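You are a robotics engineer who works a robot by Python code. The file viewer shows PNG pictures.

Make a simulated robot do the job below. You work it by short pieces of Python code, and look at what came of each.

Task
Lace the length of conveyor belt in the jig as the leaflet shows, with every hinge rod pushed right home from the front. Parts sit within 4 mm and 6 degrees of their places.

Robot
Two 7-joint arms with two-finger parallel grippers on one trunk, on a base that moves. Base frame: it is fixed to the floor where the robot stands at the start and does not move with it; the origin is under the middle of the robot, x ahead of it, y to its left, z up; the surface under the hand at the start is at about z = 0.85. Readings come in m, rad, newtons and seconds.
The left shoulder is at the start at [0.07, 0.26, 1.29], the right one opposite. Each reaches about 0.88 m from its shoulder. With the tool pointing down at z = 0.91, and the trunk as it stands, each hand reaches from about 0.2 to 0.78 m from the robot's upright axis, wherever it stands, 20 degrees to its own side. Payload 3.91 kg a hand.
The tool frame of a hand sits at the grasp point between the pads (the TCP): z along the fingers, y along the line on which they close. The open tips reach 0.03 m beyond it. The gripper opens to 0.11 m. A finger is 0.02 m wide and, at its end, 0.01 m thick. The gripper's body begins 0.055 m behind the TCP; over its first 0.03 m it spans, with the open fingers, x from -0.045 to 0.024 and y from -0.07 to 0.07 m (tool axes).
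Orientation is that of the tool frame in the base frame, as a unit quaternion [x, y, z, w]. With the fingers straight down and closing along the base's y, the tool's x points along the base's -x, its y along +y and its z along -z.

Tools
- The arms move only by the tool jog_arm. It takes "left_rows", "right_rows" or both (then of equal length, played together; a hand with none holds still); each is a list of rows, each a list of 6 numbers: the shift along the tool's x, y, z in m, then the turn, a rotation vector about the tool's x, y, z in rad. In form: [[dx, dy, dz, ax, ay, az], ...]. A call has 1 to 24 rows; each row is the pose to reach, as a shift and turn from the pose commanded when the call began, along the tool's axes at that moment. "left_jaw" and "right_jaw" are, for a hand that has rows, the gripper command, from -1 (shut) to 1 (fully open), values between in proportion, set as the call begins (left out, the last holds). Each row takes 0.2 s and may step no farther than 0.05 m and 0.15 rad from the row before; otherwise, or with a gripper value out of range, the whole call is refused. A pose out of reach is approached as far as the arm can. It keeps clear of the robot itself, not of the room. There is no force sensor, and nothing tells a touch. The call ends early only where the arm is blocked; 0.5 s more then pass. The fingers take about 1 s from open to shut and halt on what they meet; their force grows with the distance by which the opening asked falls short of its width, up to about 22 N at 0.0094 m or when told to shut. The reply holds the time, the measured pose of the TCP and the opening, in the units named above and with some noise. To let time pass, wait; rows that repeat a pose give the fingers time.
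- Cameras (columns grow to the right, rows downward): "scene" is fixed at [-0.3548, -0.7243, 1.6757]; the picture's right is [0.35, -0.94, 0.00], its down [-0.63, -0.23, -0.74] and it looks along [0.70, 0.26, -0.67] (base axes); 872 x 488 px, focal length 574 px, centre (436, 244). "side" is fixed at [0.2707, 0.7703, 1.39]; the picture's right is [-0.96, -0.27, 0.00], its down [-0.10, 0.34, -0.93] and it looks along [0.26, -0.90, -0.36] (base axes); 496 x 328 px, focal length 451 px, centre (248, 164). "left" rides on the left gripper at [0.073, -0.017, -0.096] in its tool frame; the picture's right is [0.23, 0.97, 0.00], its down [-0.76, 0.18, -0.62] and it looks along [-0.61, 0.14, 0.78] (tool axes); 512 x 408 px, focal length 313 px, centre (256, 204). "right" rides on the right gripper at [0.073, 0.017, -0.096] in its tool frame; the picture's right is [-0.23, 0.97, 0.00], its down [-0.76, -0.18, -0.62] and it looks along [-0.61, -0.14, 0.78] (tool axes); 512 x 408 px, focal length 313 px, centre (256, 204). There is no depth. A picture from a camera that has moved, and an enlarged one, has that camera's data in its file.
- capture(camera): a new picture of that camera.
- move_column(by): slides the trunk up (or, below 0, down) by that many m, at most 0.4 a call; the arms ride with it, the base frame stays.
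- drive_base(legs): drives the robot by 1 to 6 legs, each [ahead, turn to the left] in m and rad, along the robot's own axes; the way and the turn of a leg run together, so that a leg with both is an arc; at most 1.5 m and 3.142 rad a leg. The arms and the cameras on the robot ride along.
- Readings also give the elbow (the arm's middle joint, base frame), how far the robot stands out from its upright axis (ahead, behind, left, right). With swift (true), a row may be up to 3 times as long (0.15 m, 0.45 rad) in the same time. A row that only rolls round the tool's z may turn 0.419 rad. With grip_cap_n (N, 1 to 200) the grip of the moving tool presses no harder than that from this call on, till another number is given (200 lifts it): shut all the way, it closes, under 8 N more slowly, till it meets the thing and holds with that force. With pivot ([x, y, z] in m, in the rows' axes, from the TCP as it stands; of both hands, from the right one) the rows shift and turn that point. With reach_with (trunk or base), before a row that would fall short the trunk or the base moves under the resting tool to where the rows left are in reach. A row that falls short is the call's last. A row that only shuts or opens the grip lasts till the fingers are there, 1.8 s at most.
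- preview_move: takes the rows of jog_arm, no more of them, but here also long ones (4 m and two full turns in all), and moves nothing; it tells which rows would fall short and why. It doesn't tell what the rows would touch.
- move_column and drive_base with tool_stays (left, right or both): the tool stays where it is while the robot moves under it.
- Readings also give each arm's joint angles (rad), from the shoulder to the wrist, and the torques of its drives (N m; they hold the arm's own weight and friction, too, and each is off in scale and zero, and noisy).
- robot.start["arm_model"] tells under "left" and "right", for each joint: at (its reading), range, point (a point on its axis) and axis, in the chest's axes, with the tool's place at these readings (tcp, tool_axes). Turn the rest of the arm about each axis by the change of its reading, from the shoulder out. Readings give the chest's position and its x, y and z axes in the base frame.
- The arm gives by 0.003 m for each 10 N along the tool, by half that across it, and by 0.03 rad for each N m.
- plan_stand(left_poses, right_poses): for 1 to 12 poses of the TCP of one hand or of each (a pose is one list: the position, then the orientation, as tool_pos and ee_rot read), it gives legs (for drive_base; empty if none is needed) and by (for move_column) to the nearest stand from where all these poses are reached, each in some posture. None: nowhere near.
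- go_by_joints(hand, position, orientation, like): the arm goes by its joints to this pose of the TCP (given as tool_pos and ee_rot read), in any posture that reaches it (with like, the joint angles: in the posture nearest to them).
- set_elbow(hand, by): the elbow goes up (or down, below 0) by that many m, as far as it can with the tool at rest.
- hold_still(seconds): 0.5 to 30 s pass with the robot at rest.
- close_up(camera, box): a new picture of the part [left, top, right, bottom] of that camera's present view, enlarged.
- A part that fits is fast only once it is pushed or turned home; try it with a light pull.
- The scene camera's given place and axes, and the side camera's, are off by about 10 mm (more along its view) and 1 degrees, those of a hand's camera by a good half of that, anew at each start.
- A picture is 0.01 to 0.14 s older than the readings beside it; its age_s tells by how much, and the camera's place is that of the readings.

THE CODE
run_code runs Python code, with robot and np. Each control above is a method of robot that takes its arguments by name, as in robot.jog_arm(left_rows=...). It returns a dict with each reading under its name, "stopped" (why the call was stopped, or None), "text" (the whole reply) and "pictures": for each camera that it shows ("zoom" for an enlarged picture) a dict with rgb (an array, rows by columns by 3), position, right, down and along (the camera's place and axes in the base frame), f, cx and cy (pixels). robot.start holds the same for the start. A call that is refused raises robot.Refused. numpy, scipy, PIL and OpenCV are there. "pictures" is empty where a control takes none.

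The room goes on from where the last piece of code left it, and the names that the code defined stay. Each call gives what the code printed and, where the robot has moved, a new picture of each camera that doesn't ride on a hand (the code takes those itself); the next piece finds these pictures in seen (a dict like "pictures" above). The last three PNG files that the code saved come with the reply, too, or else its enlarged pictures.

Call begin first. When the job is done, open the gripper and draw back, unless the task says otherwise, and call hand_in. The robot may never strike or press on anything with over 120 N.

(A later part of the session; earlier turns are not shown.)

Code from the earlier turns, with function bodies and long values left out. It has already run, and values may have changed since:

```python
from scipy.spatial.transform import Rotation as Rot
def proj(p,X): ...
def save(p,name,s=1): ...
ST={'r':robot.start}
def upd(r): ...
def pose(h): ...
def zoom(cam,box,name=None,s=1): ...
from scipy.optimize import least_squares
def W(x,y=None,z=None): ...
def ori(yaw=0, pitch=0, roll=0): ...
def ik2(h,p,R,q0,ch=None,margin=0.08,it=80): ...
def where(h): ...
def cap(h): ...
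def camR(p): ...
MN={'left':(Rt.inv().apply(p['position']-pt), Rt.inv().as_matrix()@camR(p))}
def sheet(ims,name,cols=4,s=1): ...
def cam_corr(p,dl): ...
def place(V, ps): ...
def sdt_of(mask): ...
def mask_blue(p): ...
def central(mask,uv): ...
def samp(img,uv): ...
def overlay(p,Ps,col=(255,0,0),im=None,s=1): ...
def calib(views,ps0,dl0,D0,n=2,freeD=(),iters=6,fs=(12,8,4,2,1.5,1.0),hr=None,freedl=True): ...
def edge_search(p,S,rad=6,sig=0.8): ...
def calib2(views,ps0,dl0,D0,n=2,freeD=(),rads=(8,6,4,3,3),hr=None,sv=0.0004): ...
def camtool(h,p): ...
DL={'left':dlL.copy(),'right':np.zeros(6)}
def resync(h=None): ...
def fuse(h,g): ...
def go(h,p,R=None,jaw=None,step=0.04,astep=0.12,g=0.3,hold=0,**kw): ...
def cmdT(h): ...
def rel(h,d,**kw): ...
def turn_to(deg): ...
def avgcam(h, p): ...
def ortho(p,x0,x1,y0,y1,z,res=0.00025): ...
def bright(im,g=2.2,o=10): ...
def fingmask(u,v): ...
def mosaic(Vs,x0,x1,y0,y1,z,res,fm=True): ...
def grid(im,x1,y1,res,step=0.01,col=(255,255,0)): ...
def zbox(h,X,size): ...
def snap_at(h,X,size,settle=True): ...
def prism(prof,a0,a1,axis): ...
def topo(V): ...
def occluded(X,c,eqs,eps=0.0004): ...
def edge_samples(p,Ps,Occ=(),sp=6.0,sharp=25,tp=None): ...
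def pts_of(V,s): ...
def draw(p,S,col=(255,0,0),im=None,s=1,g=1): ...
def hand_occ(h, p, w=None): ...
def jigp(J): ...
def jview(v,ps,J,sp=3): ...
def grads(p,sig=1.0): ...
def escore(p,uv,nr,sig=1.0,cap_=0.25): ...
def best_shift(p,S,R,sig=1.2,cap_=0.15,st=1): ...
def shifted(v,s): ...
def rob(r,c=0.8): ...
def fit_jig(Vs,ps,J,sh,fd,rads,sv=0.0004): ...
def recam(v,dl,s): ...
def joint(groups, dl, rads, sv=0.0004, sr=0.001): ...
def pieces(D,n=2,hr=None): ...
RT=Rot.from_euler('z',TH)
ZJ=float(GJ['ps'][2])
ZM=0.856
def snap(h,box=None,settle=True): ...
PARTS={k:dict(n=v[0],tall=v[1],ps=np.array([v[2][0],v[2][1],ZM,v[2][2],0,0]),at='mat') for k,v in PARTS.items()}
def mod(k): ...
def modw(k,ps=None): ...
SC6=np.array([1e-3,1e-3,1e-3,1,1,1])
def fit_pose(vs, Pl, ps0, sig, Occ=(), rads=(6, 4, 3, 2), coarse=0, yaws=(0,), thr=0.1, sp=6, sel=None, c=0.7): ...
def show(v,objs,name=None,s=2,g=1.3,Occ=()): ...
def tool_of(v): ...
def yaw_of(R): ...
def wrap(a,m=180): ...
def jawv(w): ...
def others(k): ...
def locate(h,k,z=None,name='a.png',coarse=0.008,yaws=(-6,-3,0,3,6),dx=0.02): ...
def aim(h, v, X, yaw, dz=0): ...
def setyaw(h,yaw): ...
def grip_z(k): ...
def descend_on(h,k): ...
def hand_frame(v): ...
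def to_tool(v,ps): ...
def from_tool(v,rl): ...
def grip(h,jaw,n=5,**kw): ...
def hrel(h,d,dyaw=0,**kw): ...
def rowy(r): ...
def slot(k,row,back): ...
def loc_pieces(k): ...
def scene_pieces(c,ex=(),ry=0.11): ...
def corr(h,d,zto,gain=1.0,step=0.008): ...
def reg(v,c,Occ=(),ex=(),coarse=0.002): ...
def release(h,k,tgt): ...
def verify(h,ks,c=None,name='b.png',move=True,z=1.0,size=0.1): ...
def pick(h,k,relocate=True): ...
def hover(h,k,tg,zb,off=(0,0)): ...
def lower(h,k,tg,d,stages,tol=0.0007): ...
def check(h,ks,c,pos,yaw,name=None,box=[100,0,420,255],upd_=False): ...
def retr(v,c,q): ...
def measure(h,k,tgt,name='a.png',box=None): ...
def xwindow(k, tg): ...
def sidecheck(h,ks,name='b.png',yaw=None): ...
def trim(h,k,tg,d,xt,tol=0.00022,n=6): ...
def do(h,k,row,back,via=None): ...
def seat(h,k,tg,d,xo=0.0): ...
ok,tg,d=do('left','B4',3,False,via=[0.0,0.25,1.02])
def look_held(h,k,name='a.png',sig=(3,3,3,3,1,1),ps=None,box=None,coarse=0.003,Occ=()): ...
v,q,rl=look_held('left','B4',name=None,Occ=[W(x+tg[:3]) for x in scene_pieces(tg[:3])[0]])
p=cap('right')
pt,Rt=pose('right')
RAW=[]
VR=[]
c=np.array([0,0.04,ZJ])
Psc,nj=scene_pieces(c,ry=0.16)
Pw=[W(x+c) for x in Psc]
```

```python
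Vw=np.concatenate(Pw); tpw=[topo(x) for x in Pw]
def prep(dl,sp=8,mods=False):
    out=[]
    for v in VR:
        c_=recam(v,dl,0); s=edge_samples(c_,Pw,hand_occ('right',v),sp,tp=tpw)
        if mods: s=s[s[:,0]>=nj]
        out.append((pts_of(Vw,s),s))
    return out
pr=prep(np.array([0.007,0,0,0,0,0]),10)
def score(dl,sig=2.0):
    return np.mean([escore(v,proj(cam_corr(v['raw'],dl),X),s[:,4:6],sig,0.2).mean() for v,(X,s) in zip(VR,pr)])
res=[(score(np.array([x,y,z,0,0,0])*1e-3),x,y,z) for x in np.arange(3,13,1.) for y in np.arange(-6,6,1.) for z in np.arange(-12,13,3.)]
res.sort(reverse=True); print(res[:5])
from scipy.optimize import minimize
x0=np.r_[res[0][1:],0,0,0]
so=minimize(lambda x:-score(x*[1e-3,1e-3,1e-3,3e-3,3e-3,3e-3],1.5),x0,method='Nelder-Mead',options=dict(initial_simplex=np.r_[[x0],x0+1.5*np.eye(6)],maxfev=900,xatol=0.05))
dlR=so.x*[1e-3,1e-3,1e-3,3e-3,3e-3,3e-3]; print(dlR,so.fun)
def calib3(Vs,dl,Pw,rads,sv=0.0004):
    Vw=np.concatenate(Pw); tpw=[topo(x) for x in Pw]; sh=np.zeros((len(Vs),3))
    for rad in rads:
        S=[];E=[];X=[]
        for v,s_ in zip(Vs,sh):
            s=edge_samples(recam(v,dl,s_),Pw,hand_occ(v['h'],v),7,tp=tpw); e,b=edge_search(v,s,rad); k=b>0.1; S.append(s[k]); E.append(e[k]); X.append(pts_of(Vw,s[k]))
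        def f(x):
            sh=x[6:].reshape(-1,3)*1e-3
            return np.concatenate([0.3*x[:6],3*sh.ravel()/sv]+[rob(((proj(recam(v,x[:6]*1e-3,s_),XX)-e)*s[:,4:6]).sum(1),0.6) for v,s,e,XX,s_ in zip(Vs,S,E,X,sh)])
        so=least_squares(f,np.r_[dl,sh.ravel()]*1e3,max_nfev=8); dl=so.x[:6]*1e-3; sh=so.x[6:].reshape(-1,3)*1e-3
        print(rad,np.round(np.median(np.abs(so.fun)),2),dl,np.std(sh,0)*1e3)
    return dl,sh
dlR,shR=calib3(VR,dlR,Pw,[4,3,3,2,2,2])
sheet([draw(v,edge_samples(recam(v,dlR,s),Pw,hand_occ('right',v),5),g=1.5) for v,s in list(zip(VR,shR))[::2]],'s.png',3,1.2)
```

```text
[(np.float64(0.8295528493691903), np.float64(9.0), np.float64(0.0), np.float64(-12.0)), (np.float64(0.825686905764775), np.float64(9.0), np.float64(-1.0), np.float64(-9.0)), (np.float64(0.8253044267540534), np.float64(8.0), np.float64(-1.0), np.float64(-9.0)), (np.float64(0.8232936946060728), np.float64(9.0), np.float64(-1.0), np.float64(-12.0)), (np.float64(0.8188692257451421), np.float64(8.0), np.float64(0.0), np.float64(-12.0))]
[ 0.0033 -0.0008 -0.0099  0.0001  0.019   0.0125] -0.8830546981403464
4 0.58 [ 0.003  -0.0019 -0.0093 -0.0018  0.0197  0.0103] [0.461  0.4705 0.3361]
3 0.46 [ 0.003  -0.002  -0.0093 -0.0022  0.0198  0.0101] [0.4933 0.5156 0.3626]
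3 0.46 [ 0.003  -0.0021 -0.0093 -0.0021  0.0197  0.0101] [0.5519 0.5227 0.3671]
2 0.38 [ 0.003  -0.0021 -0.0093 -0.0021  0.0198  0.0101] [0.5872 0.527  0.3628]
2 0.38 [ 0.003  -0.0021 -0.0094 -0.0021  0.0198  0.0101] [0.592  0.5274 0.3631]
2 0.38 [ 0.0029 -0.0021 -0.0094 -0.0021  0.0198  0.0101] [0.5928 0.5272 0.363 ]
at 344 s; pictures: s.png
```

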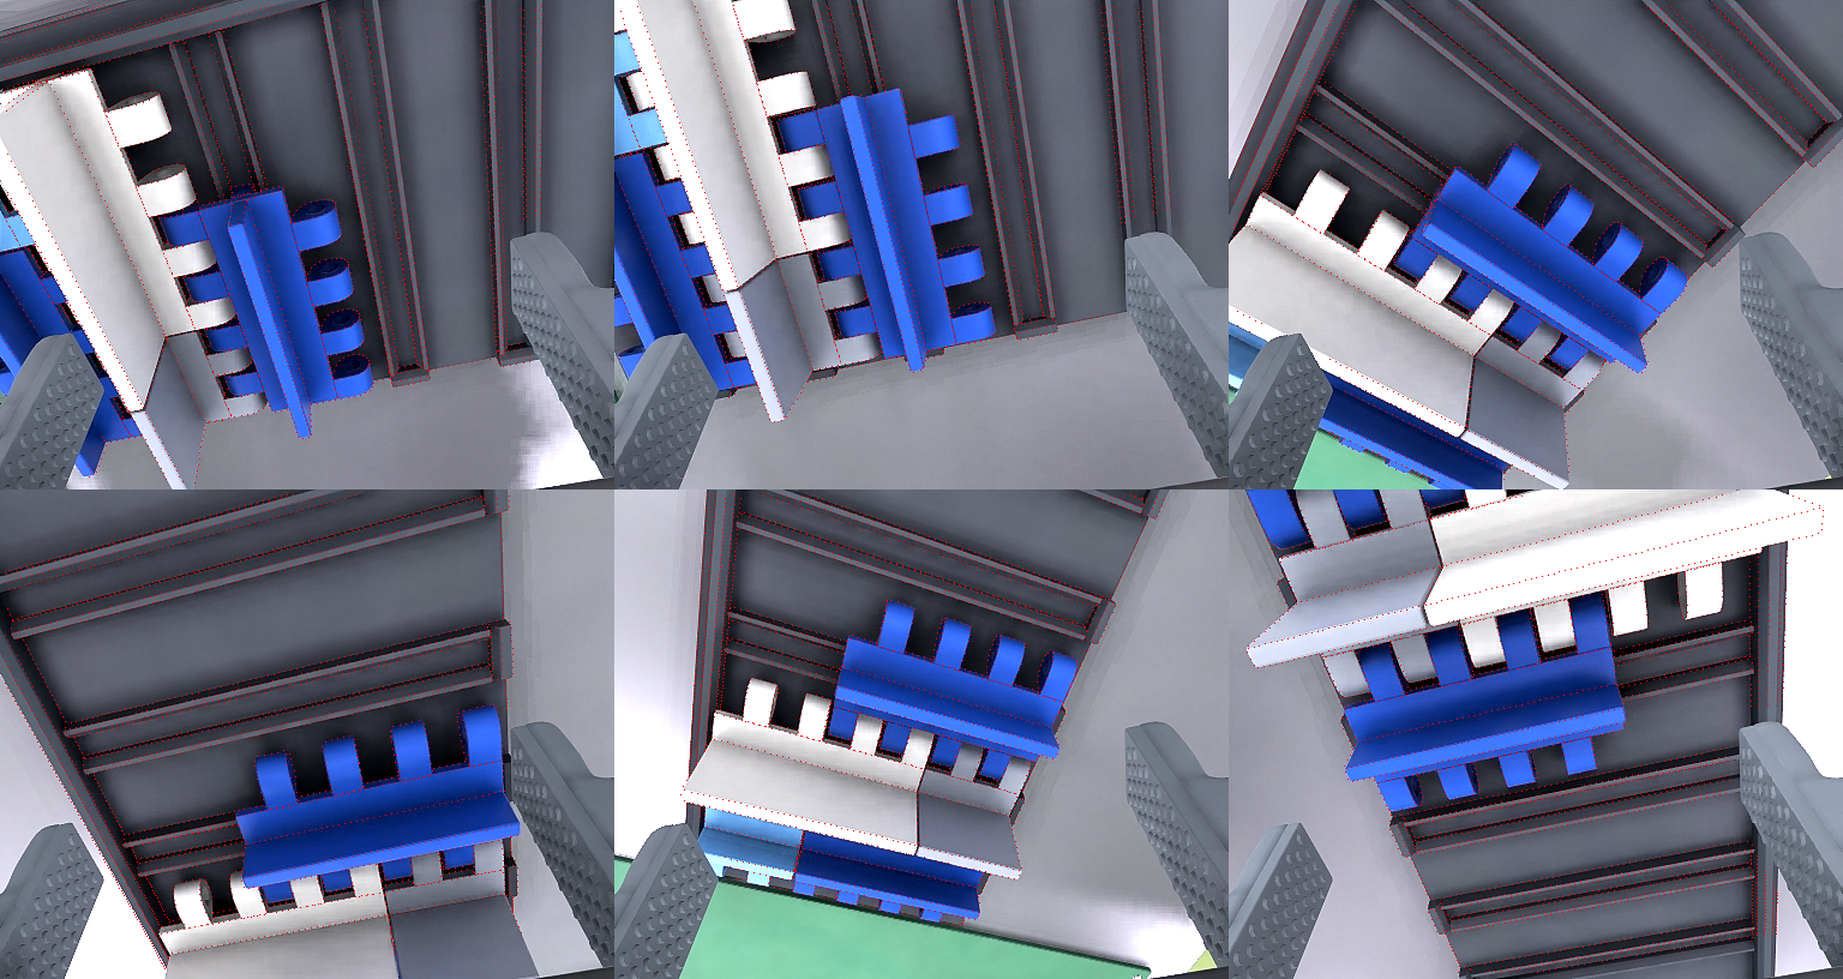

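```python
DL['right']=dlR.copy(); print(np.mean(RT.inv().apply(shR),0)*1e3)
VS=[]
for tp_,pi in (([0.09,-0.30,1.04],12),([0.09,-0.44,1.04],12),([-0.02,-0.44,1.02],0),([-0.02,-0.31,1.02],0),([-0.12,-0.31,1.0],0),([-0.12,-0.44,1.0],0)):
    r=go('right',tp_,ori(180,pi)); VS.append(snap('right',[92,0,412,255]))
def fingmask(u,v): return ((u<90)&(v>270))|((u>420)&(v>185))
M=mosaic(VS,-0.27,0.2,-0.58,-0.2,0.875,0.0004)
save(grid(bright(M,1.2,0),0.2,-0.2,0.0004),'m.png')
```

```text
[ 0.446   0.0686 -0.0127]
at 357 s; pictures: scene, side, m.png
```

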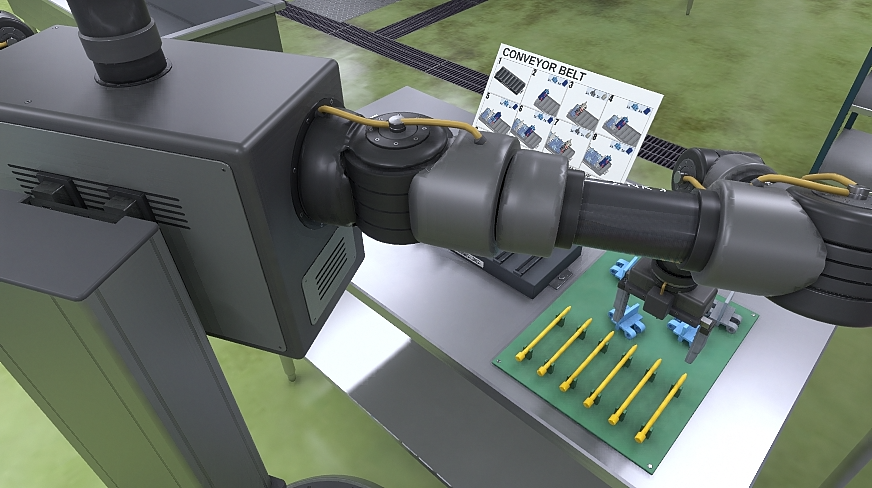

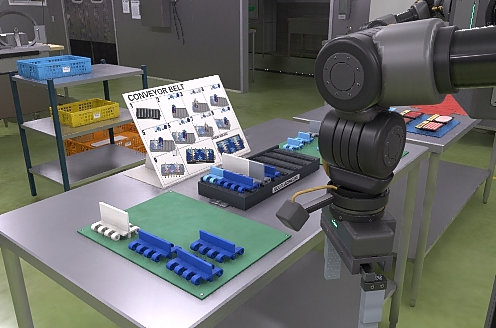

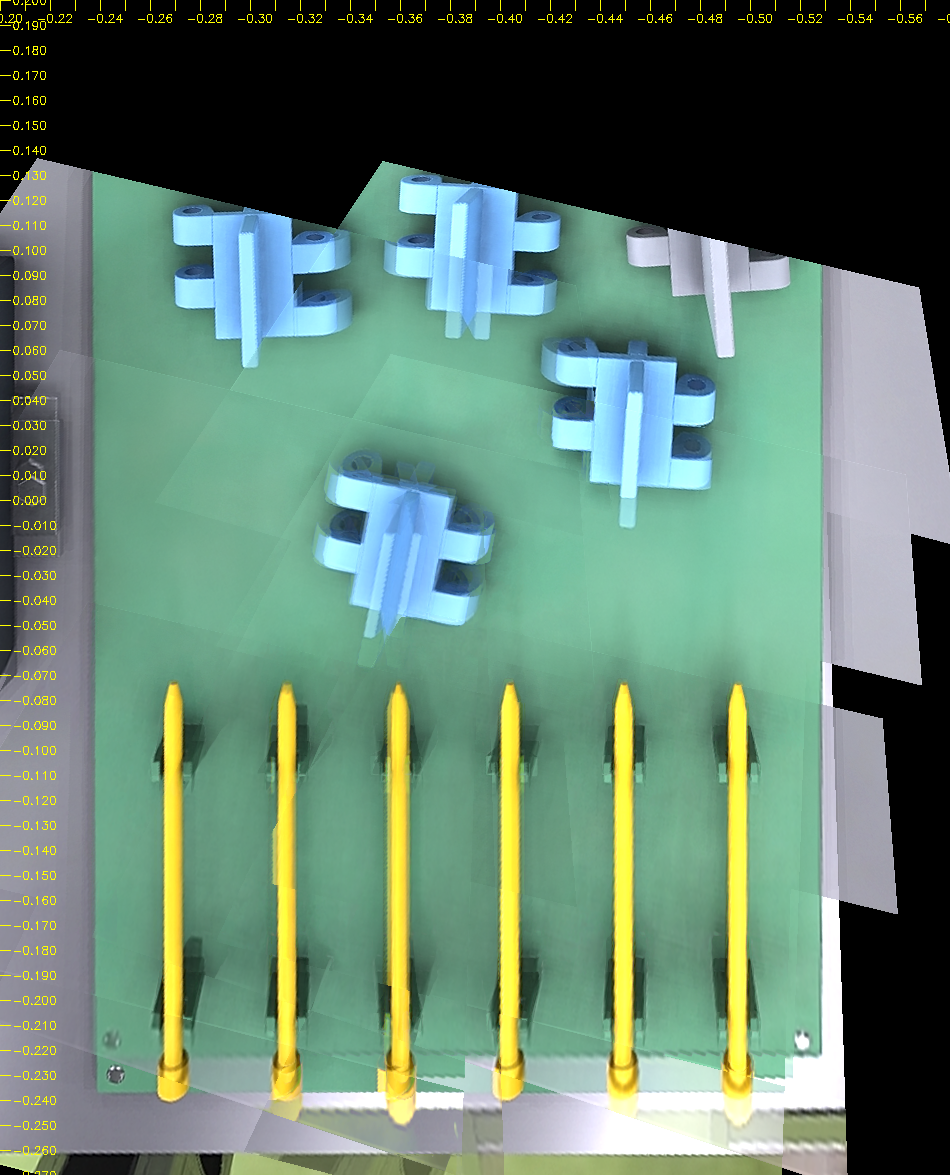

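```python
for k,(n,t,x,y,a) in dict(L2=(2,0,0.089,-0.302,1),L3=(2,0,0.099,-0.389,-3),L4=(2,0,0.032,-0.4535,-2),L5=(2,0,-0.02,-0.362,-12),G2=(2,1,0.107,-0.483,3)).items():
    PARTS[k]=dict(n=n,tall=t,ps=np.array([x,y,ZM,a,0,0.]),at='mat')
ok=pick('right','L5'); print(ok,ST['hi'])
if ok and ST['hi']['inl']>0.7:
    tg=slot('L5',3,True); print(xwindow('L5',tg)); hover('right','L5',tg,0.045,(0.0025,-0.0005)); u,q,d=measure('right','L5',tg)
```

```text
L5 [ -0.0215  -0.3613   0.8561 -11.3378   0.048   -0.0912] {'n': 484, 'inl': 0.88, 'med': 0.45}
L5 in tool [ -0.73   0.03 -50.24   0.29   0.13  -0.12] {'n': 264, 'inl': 0.9, 'med': 0.37}
width 0.005
L5 in tool [  0.32   0.54 -49.88  -0.17   0.32   0.26] {'n': 252, 'inl': 0.88, 'med': 0.31}
True {'n': 252, 'inl': 0.88, 'med': 0.31}
(np.float64(-0.000443499163578177), np.float64(0.0009777858794559752))
OFF [ 2.26 -1.28 45.82  0.1   0.06  0.48] cmd-tool [ 0.   0.6 -0.5] slip [ 0.1  0.1 -0.4] | reg 0.82 [-0.5, -0.1, 0.1] nb [0.2  0.13 0.06] [300, 0.86, 0.31] held 0.92
at 371 s; pictures: scene, side, p.png, a.png
```

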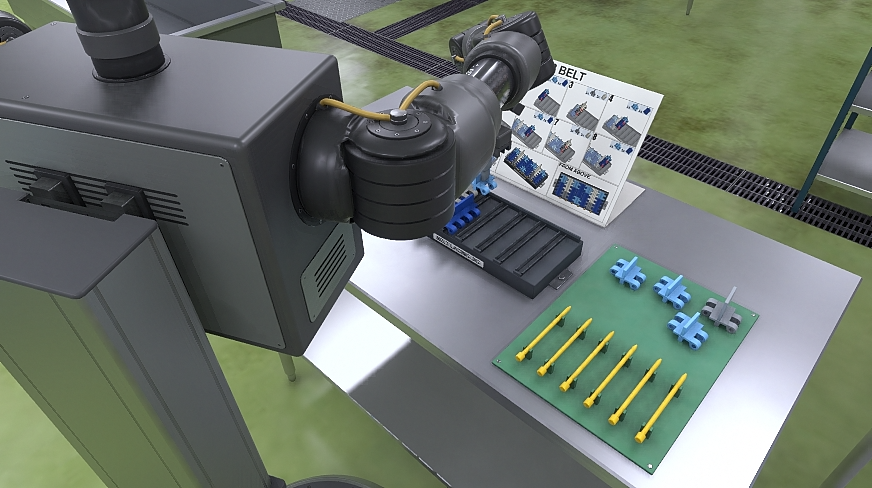

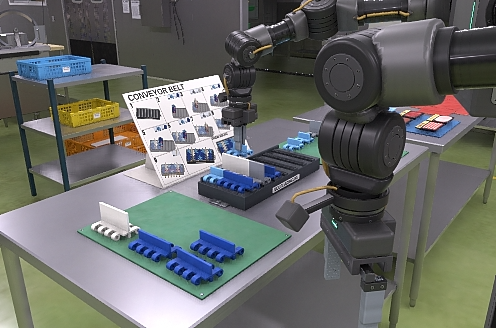

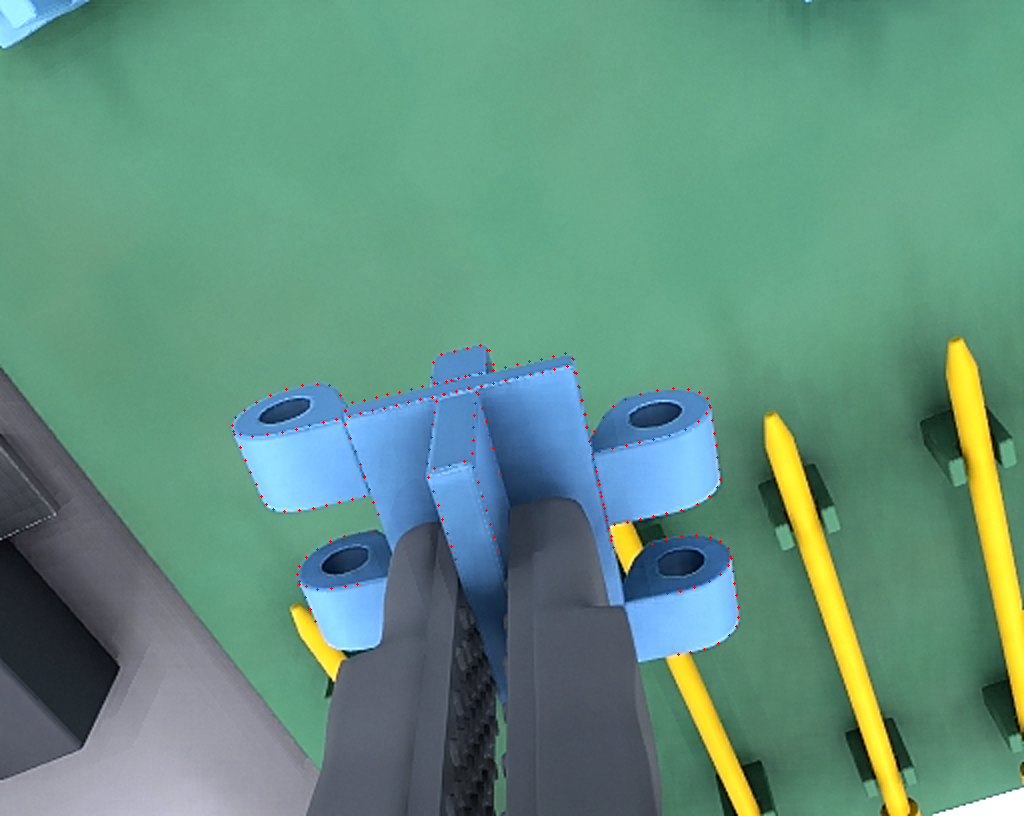

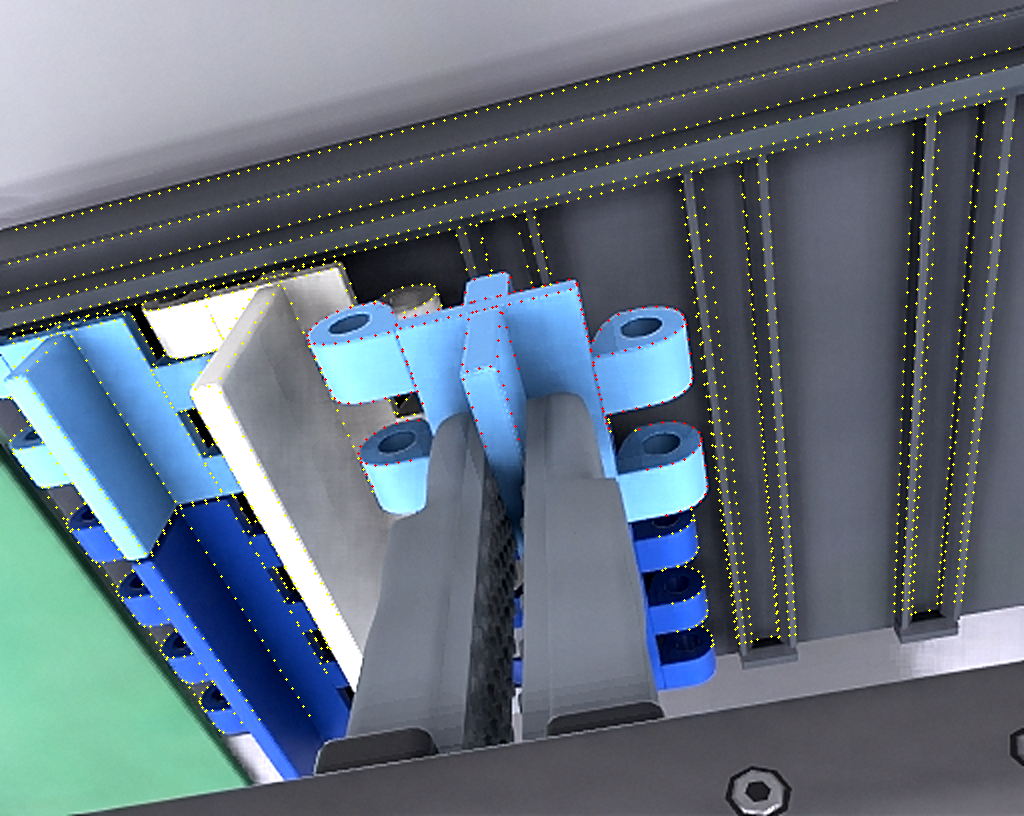

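```python
ok,d=seat('right','L5',tg,d,xo=0.0015); print(ok,ST['r']['right_joint torques'])
if ok:
    d=trim('right','L5',tg,d,-0.0001,tol=0.00035)
    release('right','L5',tg); u=sidecheck('right',['L5','B4','W1'],yaw=80)
```

```text
window -0.44 0.98 aim 0.21
OFF [ 0.75  0.19 28.46  0.1   0.2   0.48] cmd-tool [ 0.9  0.1 -1. ] slip [ 0.1  0.1 -0.3] | reg 0.79 [0.2, 0.2, -0.1] nb [0.15 0.09 0.01] [279, 0.85, 0.27] held 0.9
OFF [ 0.74  0.43 21.14  0.06  0.13  0.51] cmd-tool [ 0.7 -0.2 -1.2] slip [ 0.1  0.1 -0.4] | reg 0.79 [-1.0, 0.2, -0.6] nb [ 0.15  0.09 -0.05] [281, 0.85, 0.3] held 0.91
OFF [ 1.5  -0.05 18.76  0.04  0.2   0.55] cmd-tool [-0.4 -0.  -1.2] slip [ 0.1  0.1 -0.3] | reg 0.79 [-0.7, -0.5, 0.1] nb [ 0.16  0.07 -0.04] [282, 0.83, 0.3] held 0.89
OFF [ 0.41  0.63 17.9   0.05  0.11  0.53] cmd-tool [-0.2 -0.7 -0.6] slip [ 0.1  0.1 -0.4] | reg 0.79 [-1.1, -0.0, -0.3] nb [ 0.19  0.07 -0.02] [284, 0.81, 0.29] held 0.91
OFF [ 0.47 -0.33 17.19  0.02  0.3   0.52] cmd-tool [-0.5 -0.2 -0.4] slip [ 0.   0.  -0.2] | reg 0.78 [-0.8, -0.3, 0.7] nb [ 0.19  0.09 -0.03] [285, 0.82, 0.32] held 0.88
OFF [ 0.54 -0.16 17.85  0.03  0.22  0.52] cmd-tool [-0.7 -0.1 -0.8] slip [ 0.   0.  -0.3] | reg 0.78 [-0.6, -0.6, 0.2] nb [ 0.18  0.1  -0.02] [283, 0.8, 0.32] held 0.87
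OFF [ 0.64 -0.16 17.93  0.05  0.17  0.49] cmd-tool [-1.  -0.  -1.1] slip [ 0.1  0.1 -0.4] | reg 0.79 [-0.6, -0.6, 0.2] nb [ 0.16  0.09 -0.03] [283, 0.82, 0.31] held 0.9
OFF [-0.77  0.09 17.54  0.05  0.17  0.52] cmd-tool [ 0.  -0.2 -1.2] slip [ 0.1  0.  -0.4] | reg 0.79 [-0.6, 0.5, -0.1] nb [ 0.18  0.09 -0.02] [285, 0.86, 0.29] held 0.9
OFF [-0.85  0.26 13.14 -0.47  0.26  0.46] cmd-tool [ 0.1 -0.3 -1.6] slip [ 0.  -0.  -0.3] | reg 0.79 [-0.8, -0.1, -0.2] nb [ 0.14  0.08 -0.08] [291, 0.82, 0.38] held 0.9
OFF [0.37 0.19 6.78 0.08 0.42 0.47] cmd-tool [-0.6 -0.4 -1.2] slip [ 0.1  0.1 -0.1] | reg 0.78 [-0.2, -0.3, -0.3] nb [ 0.16  0.14 -0.07] [293, 0.84, 0.32] held 0.9
OFF [-0.29 -0.18  0.52  0.09  0.38  0.48] cmd-tool [-0.1 -0.2 -1.3] slip [ 0.1  0.2 -0.1] | reg 0.77 [0.0, 0.2, 0.5] nb [ 0.17  0.1  -0.05] [316, 0.86, 0.33] held 0.94
True [28.53, 0.34, 5.45, -2.19, 0.01, -0.02, -0.01]
open 0.0261
reg {'n': 786, 'inl': 0.82, 'med': 0.37, 'd': [-1.0, -0.4, 0.4, 0.0, -0.0, -0.1]}
   L5 [ 0.72 -0.36  0.03  0.12 -0.08  0.12] {'n': 252, 'inl': 0.79, 'med': 0.21}
   B4 [-0.21  0.09 -0.11  0.19  0.01 -0.01] {'n': 459, 'inl': 0.95, 'med': 0.22}
   W1 [ 0.71 -0.03 -0.02 -0.03  0.05  0.2 ] {'n': 292, 'inl': 0.91, 'med': 0.39}
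at 392 s; pictures: scene, side, a.png, b.png
```

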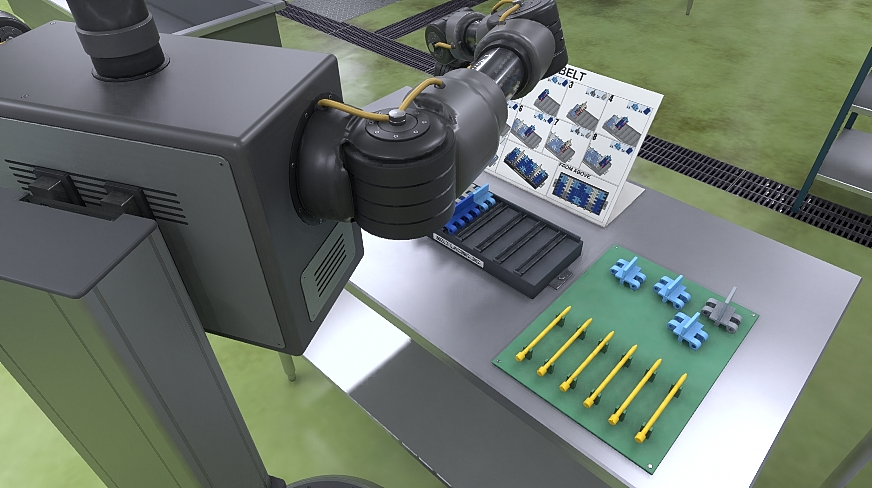

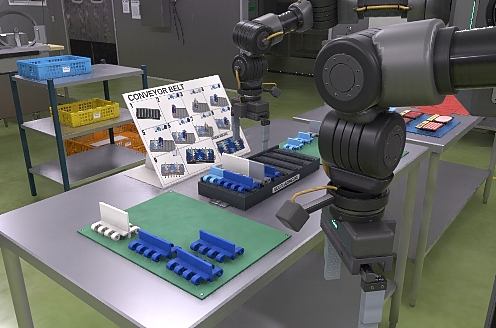

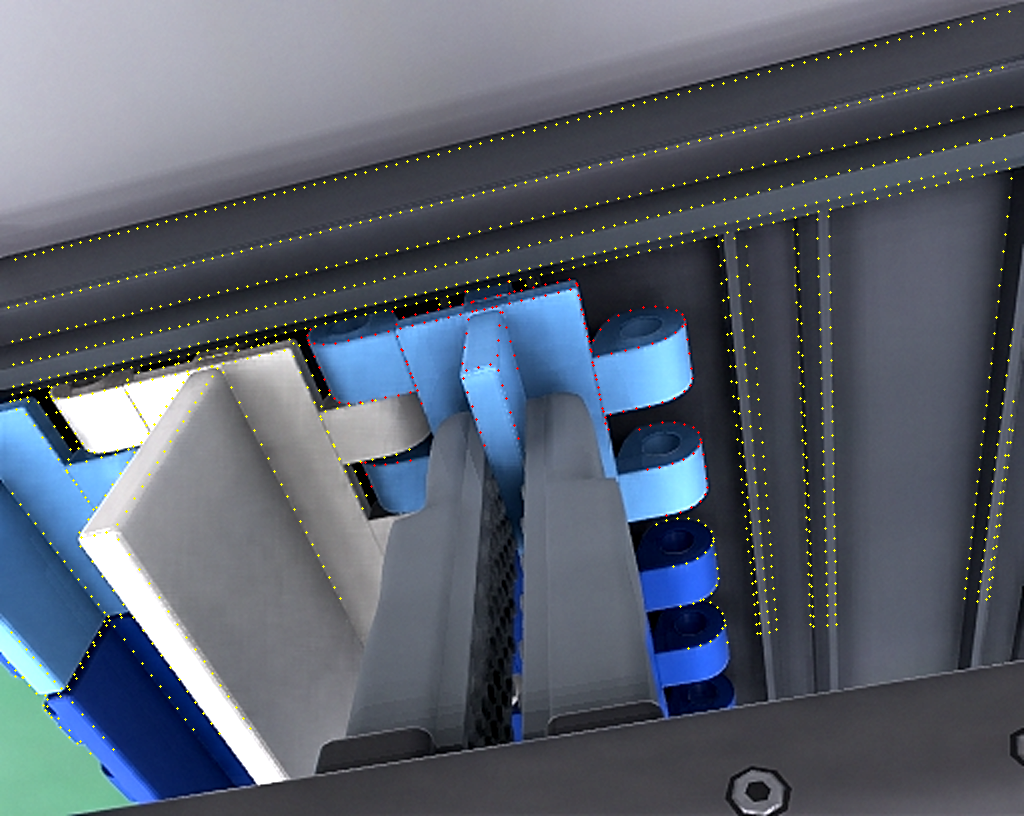

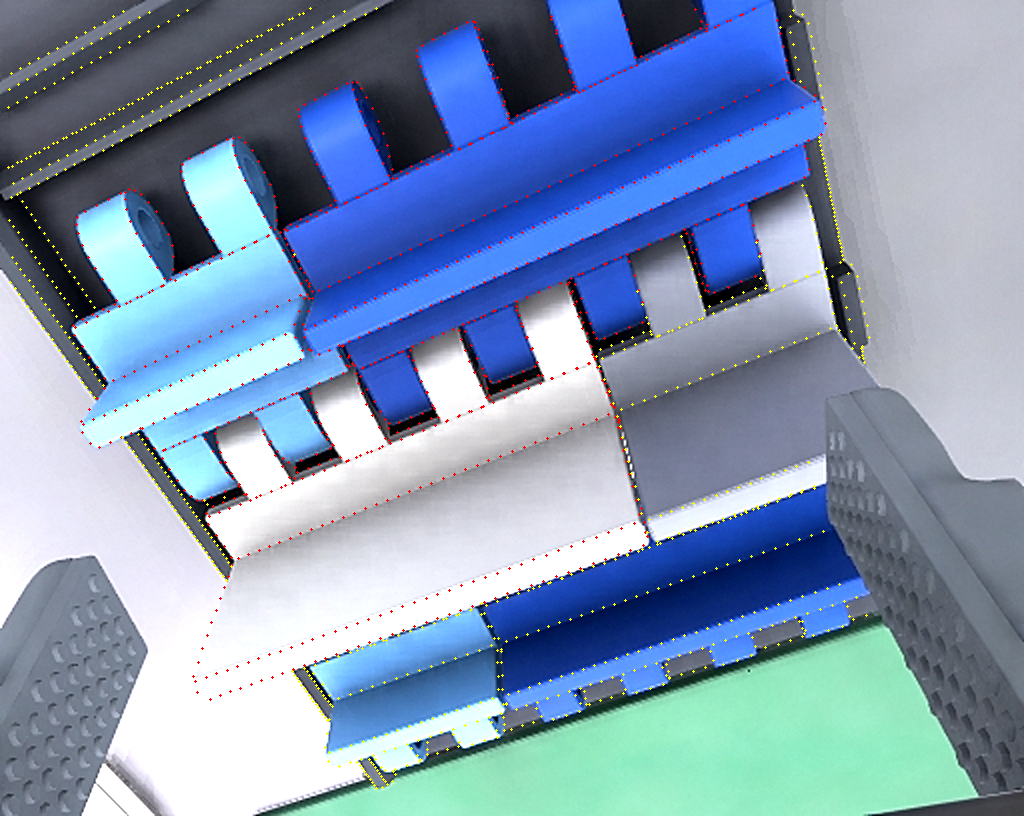

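```python
def sidecheck(h,ks,name='b.png',yaw=None):
    y=PARTS[ks[0]]['tgt'][1]; c=cmdT(h); yaw=yaw or (100 if h=='left' else 88)
    go(h,[c[0],c[1],max(c[2],1.012)])
    u,o=check(h,ks,(0,y),[0.0,y-0.012,1.018],yaw,name,box=[100,0,420,255] if h=='left' else [92,0,412,255])
    for k in ks:
        q=o[k].copy(); dq=q-PARTS[k]['tgt']
        if abs(dq[2])<0.001 and np.abs(dq[4:]).max()<1: q[2]=ZJ+0.0001; q[4:]=0
        else: print('   NOT FLAT?',k)
        PARTS[k]['ps']=q
    return u
def seat(h,k,tg,d,xo=0.0):
    lo,hi=xwindow(k,tg); xc=0.5*(lo+hi); xc=float(np.clip(0,min(xc,lo+0.00065),max(xc,hi-0.00065))); print('window',round(lo*1e3,2),round(hi*1e3,2),'aim',round(xc*1e3,2)); ST['xc']=xc
    e=lambda x:np.array([x,0,0,0,0,0])
    for z,x in ([(0.045,xo)] if d[2]>0.055 else [])+[(0.028,xo),(0.022,0.7*xc+xo*0.3)]:
        corr(h,d-e(x),z,step=0.01,gain=0.8); u,q,d=measure(h,k,tg,name=None)
        if d[2]-z>0.0025: print('HELD UP'); show(u,[modw(k,q)],'a.png'); return False,d
    for tr in range(3):
        for i in range(10):
            if d[2]<0.0205 and abs(d[0]-xc)<0.0003+0.00003*i and abs(d[1])<0.0007 and abs(d[3])<0.35: break
            corr(h,d-e(xc),0.0195 if d[2]<0.0178 else min(0.0195,d[2]-0.0005),gain=0.7); u,q,d=measure(h,k,tg,name=None)
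        rel(h,[0,0,0.0128-d[2]],step=0.003); u,q,d=measure(h,k,tg)
        if d[2]<0.0145: break
        print('on top of the knuckles; up and again'); rel(h,[0,0,0.008],step=0.004); u,q,d=measure(h,k,tg,name=None)
    else: return False,d
    for z in (0.007,0.0004):
        dd=d-e(xc); dd[:2]=np.clip(dd[:2],-0.0006,0.0006); corr(h,dd,z,gain=0.7,step=0.004); u,q,d=measure(h,k,tg)
        if d[2]-z>0.0015: print('HELD UP'); return False,d
    return True,d
def do(h,k,row,back,via=None):
    if via is not None: go(h,via,ori(180))
    if not pick(h,k) or ST['hi']['inl']<0.7: print('PICK NEEDS A LOOK'); return False,None,None
    tg=slot(k,row,back); lo,hi=xwindow(k,tg); sg=1 if back else -1
    mate=[j for j in PARTS if PARTS[j]['at']=='jig' and abs(PARTS[j]['tgt'][1]-tg[1])<0.01]
    xo=0.5*(lo+hi)+(sg*0.0015 if mate else 0)
    if not hover(h,k,tg,0.072 if (PARTS[k]['tall'] and mate) else 0.045,(xo+(sg*0.001 if mate else 0),-0.0005)): return False,tg,None
    u,q,d=measure(h,k,tg)
    ok,d=seat(h,k,tg,d,xo=xo)
    return ok,tg,d
def finish(h,k,tg,d,nb):
    mate=[j for j in PARTS if PARTS[j]['at']=='jig' and abs(PARTS[j]['tgt'][1]-tg[1])<0.01]
    xt=ST['xc']
    if mate:
        lo,hi=xwindow(k,tg); xt=float(np.clip(PARTS[mate[0]]['ps'][0]-PARTS[mate[0]]['tgt'][0],lo+0.0001,hi-0.0001))
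    d=trim(h,k,tg,d,xt,tol=0.0004,n=4)
    release(h,k,tg); return sidecheck(h,[k]+nb)
ok,tg,d=do('right','L2',4,False,via=[0.03,-0.15,1.02]); print(ok)
if ok: u=finish('right','L2',tg,d,['L5','B4'])
```

```text
L2 [ 0.0903 -0.3014  0.8555  1.6941  0.026  -0.1112] {'n': 490, 'inl': 0.86, 'med': 0.46}
L2 in tool [ -0.42   0.49 -50.39   0.2    0.04  -0.03] {'n': 262, 'inl': 0.9, 'med': 0.41}
width 0.0049
L2 in tool [ -0.4    0.57 -49.96  -0.12   0.26   0.2 ] {'n': 250, 'inl': 0.9, 'med': 0.37}
note: off by [ 0.0022 -0.0034 -0.0001]
OFF [ 1.24 -0.35 45.33 -0.1   0.05  0.21] cmd-tool [-1.  -0.3 -0.2] slip [ 0.1  0.1 -0.2] | reg 0.82 [0.1, -0.1, 0.1] nb [-0.   -0.09  0.13] [658, 0.81, 0.27] held 0.92
window -0.98 0.66 aim 0.0
OFF [-0.72 -0.31 27.91 -0.1  -0.07  0.09] cmd-tool [-0.  -0.1 -0.1] slip [ 0.1  0.2 -0.2] | reg 0.8 [0.7, 0.1, -0.3] nb [ 0.01 -0.1   0.1 ] [676, 0.81, 0.34] held 0.92
OFF [ 0.69  1.   23.13 -0.11 -0.03  0.13] cmd-tool [-0.9 -1.2 -1.2] slip [ 0.1  0.2 -0.2] | reg 0.8 [-1.1, -0.6, -0.6] nb [-0.02 -0.08  0.02] [693, 0.81, 0.33] held 0.95
OFF [ 0.04  0.45 19.92 -0.1   0.    0.16] cmd-tool [-0.8 -1.3 -1.6] slip [ 0.1  0.2 -0.2] | reg 0.79 [-1.0, 0.2, -0.5] nb [-0.04 -0.05  0.01] [699, 0.77, 0.36] held 0.94
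OFF [-0.67  0.11 12.   -0.1   0.05  0.17] cmd-tool [-0.1 -1.  -0.8] slip [ 0.1  0.1 -0.1] | reg 0.83 [-1.4, -0.4, -0.5] nb [-0.09  0.03 -0.12] [681, 0.89, 0.35] held 0.96
OFF [ 0.12 -0.32  7.17 -0.1   0.09  0.16] cmd-tool [-0.5 -0.7 -1. ] slip [ 0.1  0.2 -0.1] | reg 0.83 [-0.6, -0.2, -0.7] nb [-0.07  0.05 -0.12] [614, 0.88, 0.3] held 0.94
OFF [0.12 0.21 0.75 0.34 0.14 0.13] cmd-tool [-0.6 -1.  -1.4] slip [ 0.   0.1 -0.1] | reg 0.83 [-1.6, 0.4, -0.1] nb [-0.02 -0.01 -0.03] [629, 0.84, 0.28] held 0.96
True
open 0.0259
reg {'n': 1164, 'inl': 0.9, 'med': 0.19, 'd': [-0.7, -0.6, -0.3, 0.1, 0.0, -0.1]}
   L2 [0.09 0.12 0.13 0.39 0.13 0.21] {'n': 273, 'inl': 0.93, 'med': 0.25}
   L5 [ 0.46 -0.48  0.03  0.18 -0.01  0.21] {'n': 174, 'inl': 0.9, 'med': 0.22}
   B4 [-0.41 -0.    0.12  0.11 -0.04  0.26] {'n': 284, 'inl': 0.87, 'med': 0.23}
at 423 s; pictures: scene, side, p.png, a.png, b.png
```

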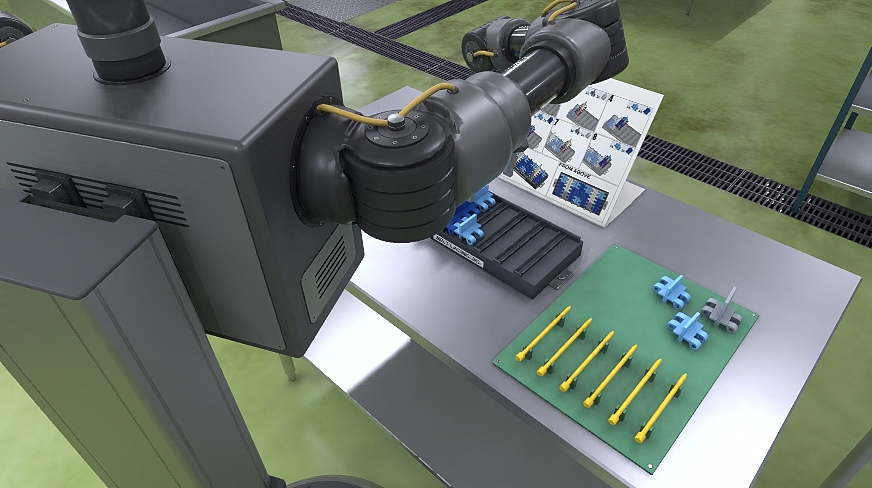

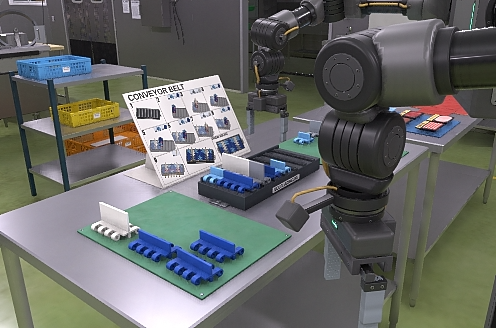

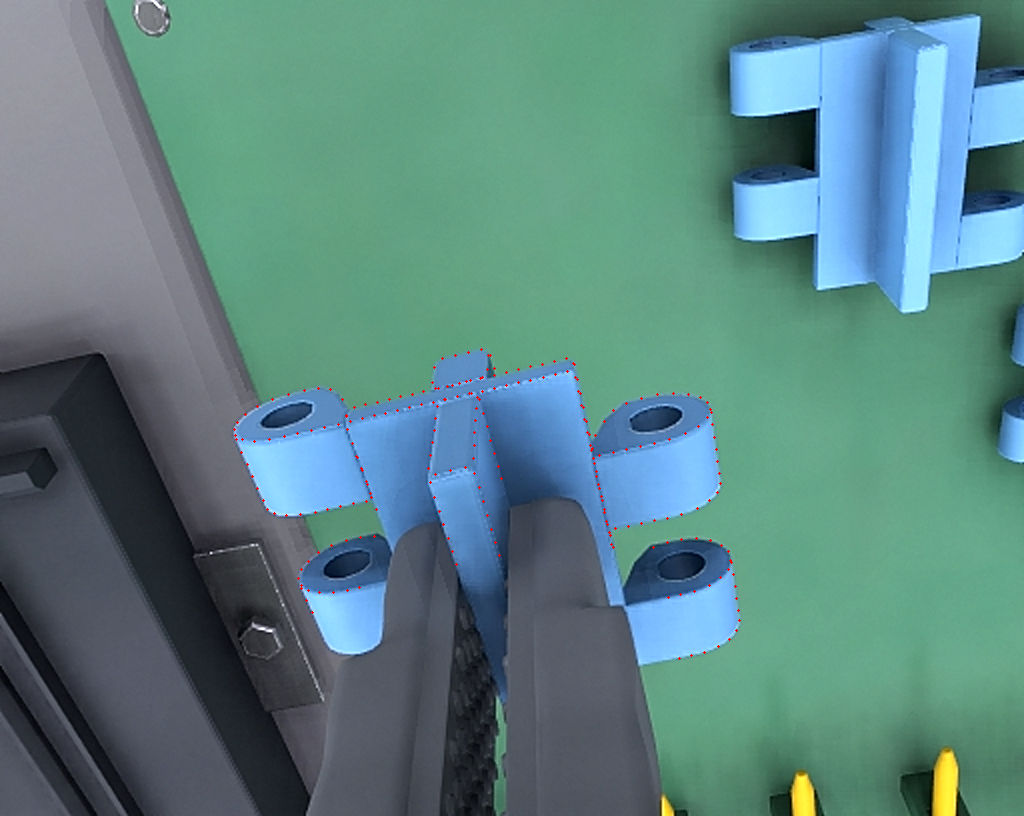

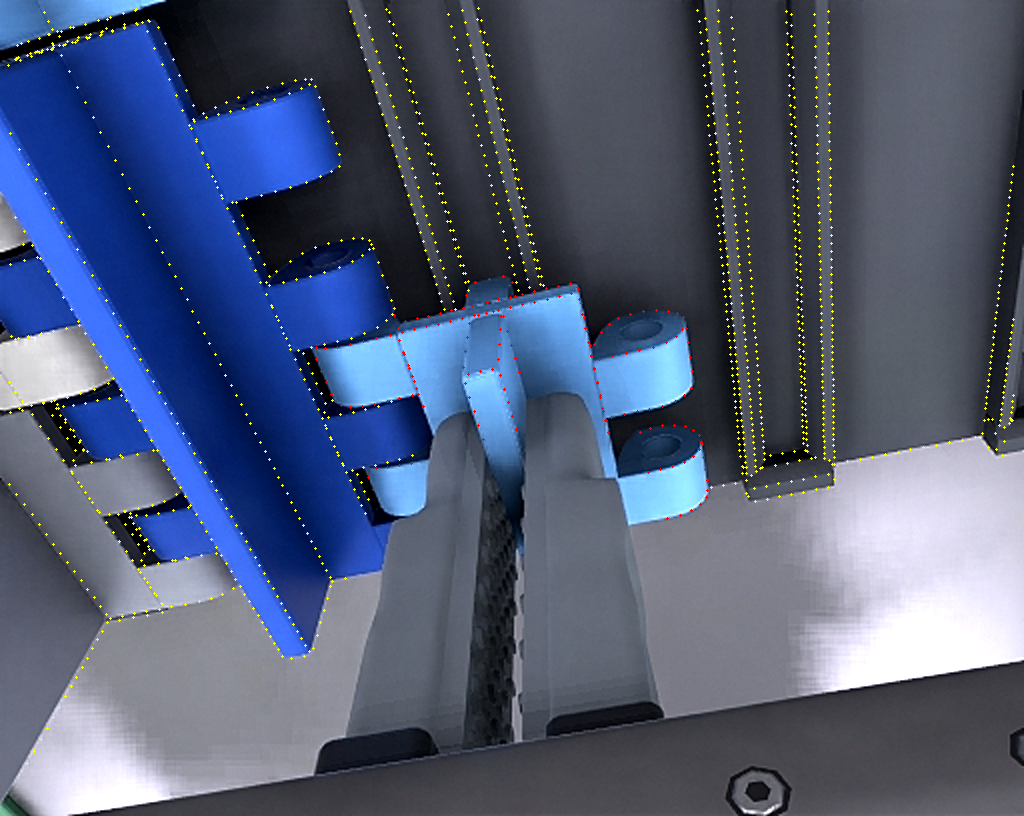

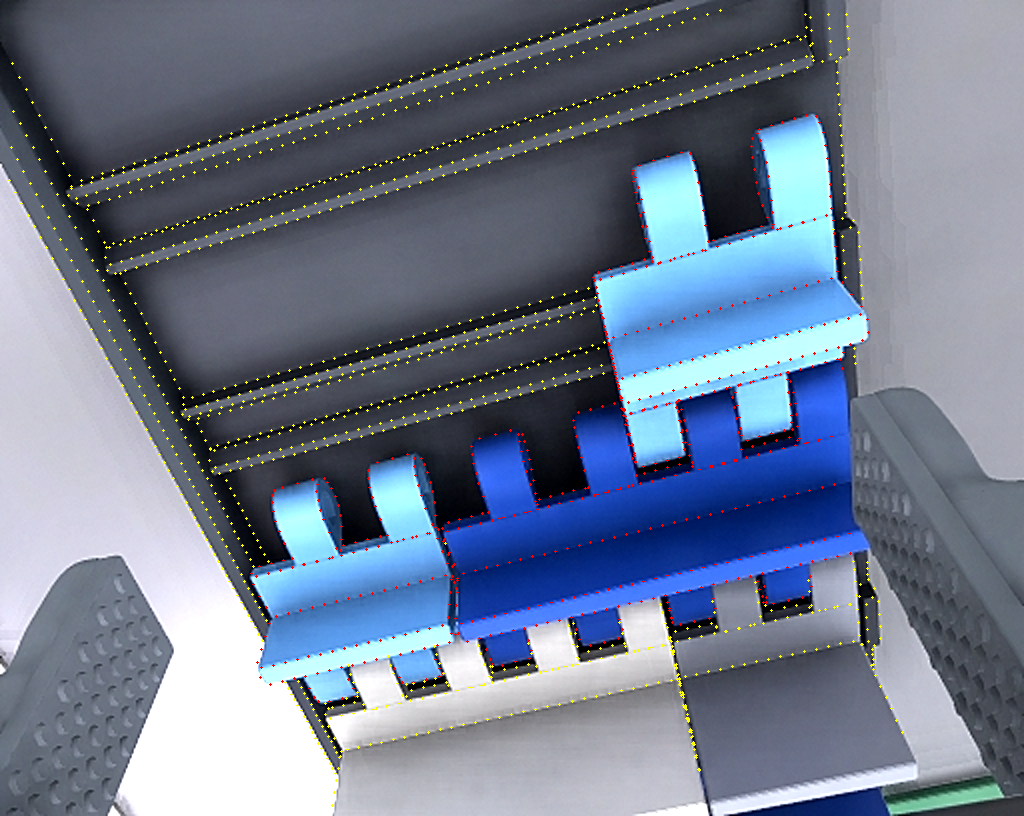

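```python
def to_left(turn=-25):
    go('right',[cmdT('right')[0],cmdT('right')[1],1.04]); go('right',[-0.10,-0.36,1.07],ori(180)); turn_to(turn)
def to_right(turn=25):
    go('left',[cmdT('left')[0],cmdT('left')[1],1.03]); go('left',[-0.12,0.33,1.05],ori(180)); turn_to(turn)
to_left(); where('left')
ok,tg,d=do('left','B5',4,True); print(ok)
if ok: u=finish('left','B5',tg,d,['L2','L5','B4'])
```

```text
base [-0.0219, -0.2726, -0.825] -24.31571031468854
left T [-0.1109  0.3154  1.0496] ypr [178.58  -0.22   0.05] w 0.1099 q [ 1.58  1.54 -1.78  2.06 -1.4  -0.09 -0.66]
B5 [-0.0594  0.4789  0.8565  1.0237  0.0332  0.0719] {'n': 652, 'inl': 0.92, 'med': 0.34}
B5 in tool [  0.03  -0.25 -48.95  -0.12  -0.16   0.09] {'n': 516, 'inl': 0.86, 'med': 0.37}
width 0.0053
B5 in tool [ -0.15  -0.14 -48.65  -0.11   0.71   0.04] {'n': 459, 'inl': 0.86, 'med': 0.36}
OFF [ 3.68 -0.33 44.74  0.28  0.06  0.05] cmd-tool [-1.1 -0.4  0.6] slip [ 0.4  0.5 -0.7] | reg 0.82 [-0.8, -1.1, 0.0] nb [ 0.16  0.04 -0.02] [641, 0.77, 0.33] held 0.83
window -0.4 0.46 aim 0.03
OFF [ 1.9   0.11 26.69 -0.24 -0.2  -0.  ] cmd-tool [-0.9 -0.6  1.8] slip [ 0.4  0.4 -0.9] | reg 0.83 [-0.1, -0.6, -0.0] nb [ 0.15  0.01 -0.  ] [646, 0.77, 0.35] held 0.82
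OFF [ 0.06 -0.07 22.83 -0.25 -0.19 -0.08] cmd-tool [-0.3 -0.5  1. ] slip [ 0.4  0.4 -1. ] | reg 0.84 [-1.3, -0.1, 0.1] nb [ 0.19 -0.04  0.1 ] [700, 0.84, 0.36] held 0.84
OFF [-0.23  0.44 19.44  0.24 -0.07 -0.05] cmd-tool [-0.1 -1.   1. ] slip [ 0.4  0.3 -0.9] | reg 0.82 [-0.3, 1.0, -0.8] nb [ 0.2  -0.02  0.07] [680, 0.82, 0.37] held 0.83
OFF [ 0.42 -0.06 13.15  0.23 -0.02 -0.03] cmd-tool [-0.7 -0.4  0.8] slip [ 0.4  0.5 -0.8] | reg 0.82 [-0.5, -0.5, -0.4] nb [ 0.16  0.03 -0.03] [718, 0.81, 0.34] held 0.76
OFF [-0.04 -0.93  7.05  0.25  0.02  0.06] cmd-tool [-0.5  0.5  0.8] slip [ 0.4  0.5 -0.8] | reg 0.82 [-0.5, 0.0, -0.3] nb [ 0.18 -0.02  0.08] [733, 0.8, 0.33] held 0.82
OFF [-0.15 -0.11  0.28 -0.27  0.26  0.17] cmd-tool [-0.5  0.2  0.8] slip [ 0.2  0.4 -0.6] | reg 0.81 [0.1, 0.1, -0.1] nb [0.19 0.01 0.1 ] [762, 0.81, 0.37] held 0.85
True
open 0.0265
reg {'n': 727, 'inl': 0.79, 'med': 0.34, 'd': [-1.3, 0.5, -0.3, 0.0, -0.0, 0.0]}
   B5 [ 0.05 -0.41  0.39 -0.05  0.02  0.15] {'n': 483, 'inl': 0.81, 'med': 0.26}
   L2 [-0.09  0.07  0.22  0.34  0.02  0.13] {'n': 228, 'inl': 0.83, 'med': 0.33}
   L5 [ 0.31 -0.51  0.19  0.34  0.08  0.18] {'n': 143, 'inl': 0.87, 'med': 0.38}
   B4 [ 0.3  -0.2   0.47  0.08 -0.04  0.2 ] {'n': 317, 'inl': 0.72, 'med': 0.39}
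at 460 s; pictures: scene, side, p.png, a.png, b.png
```

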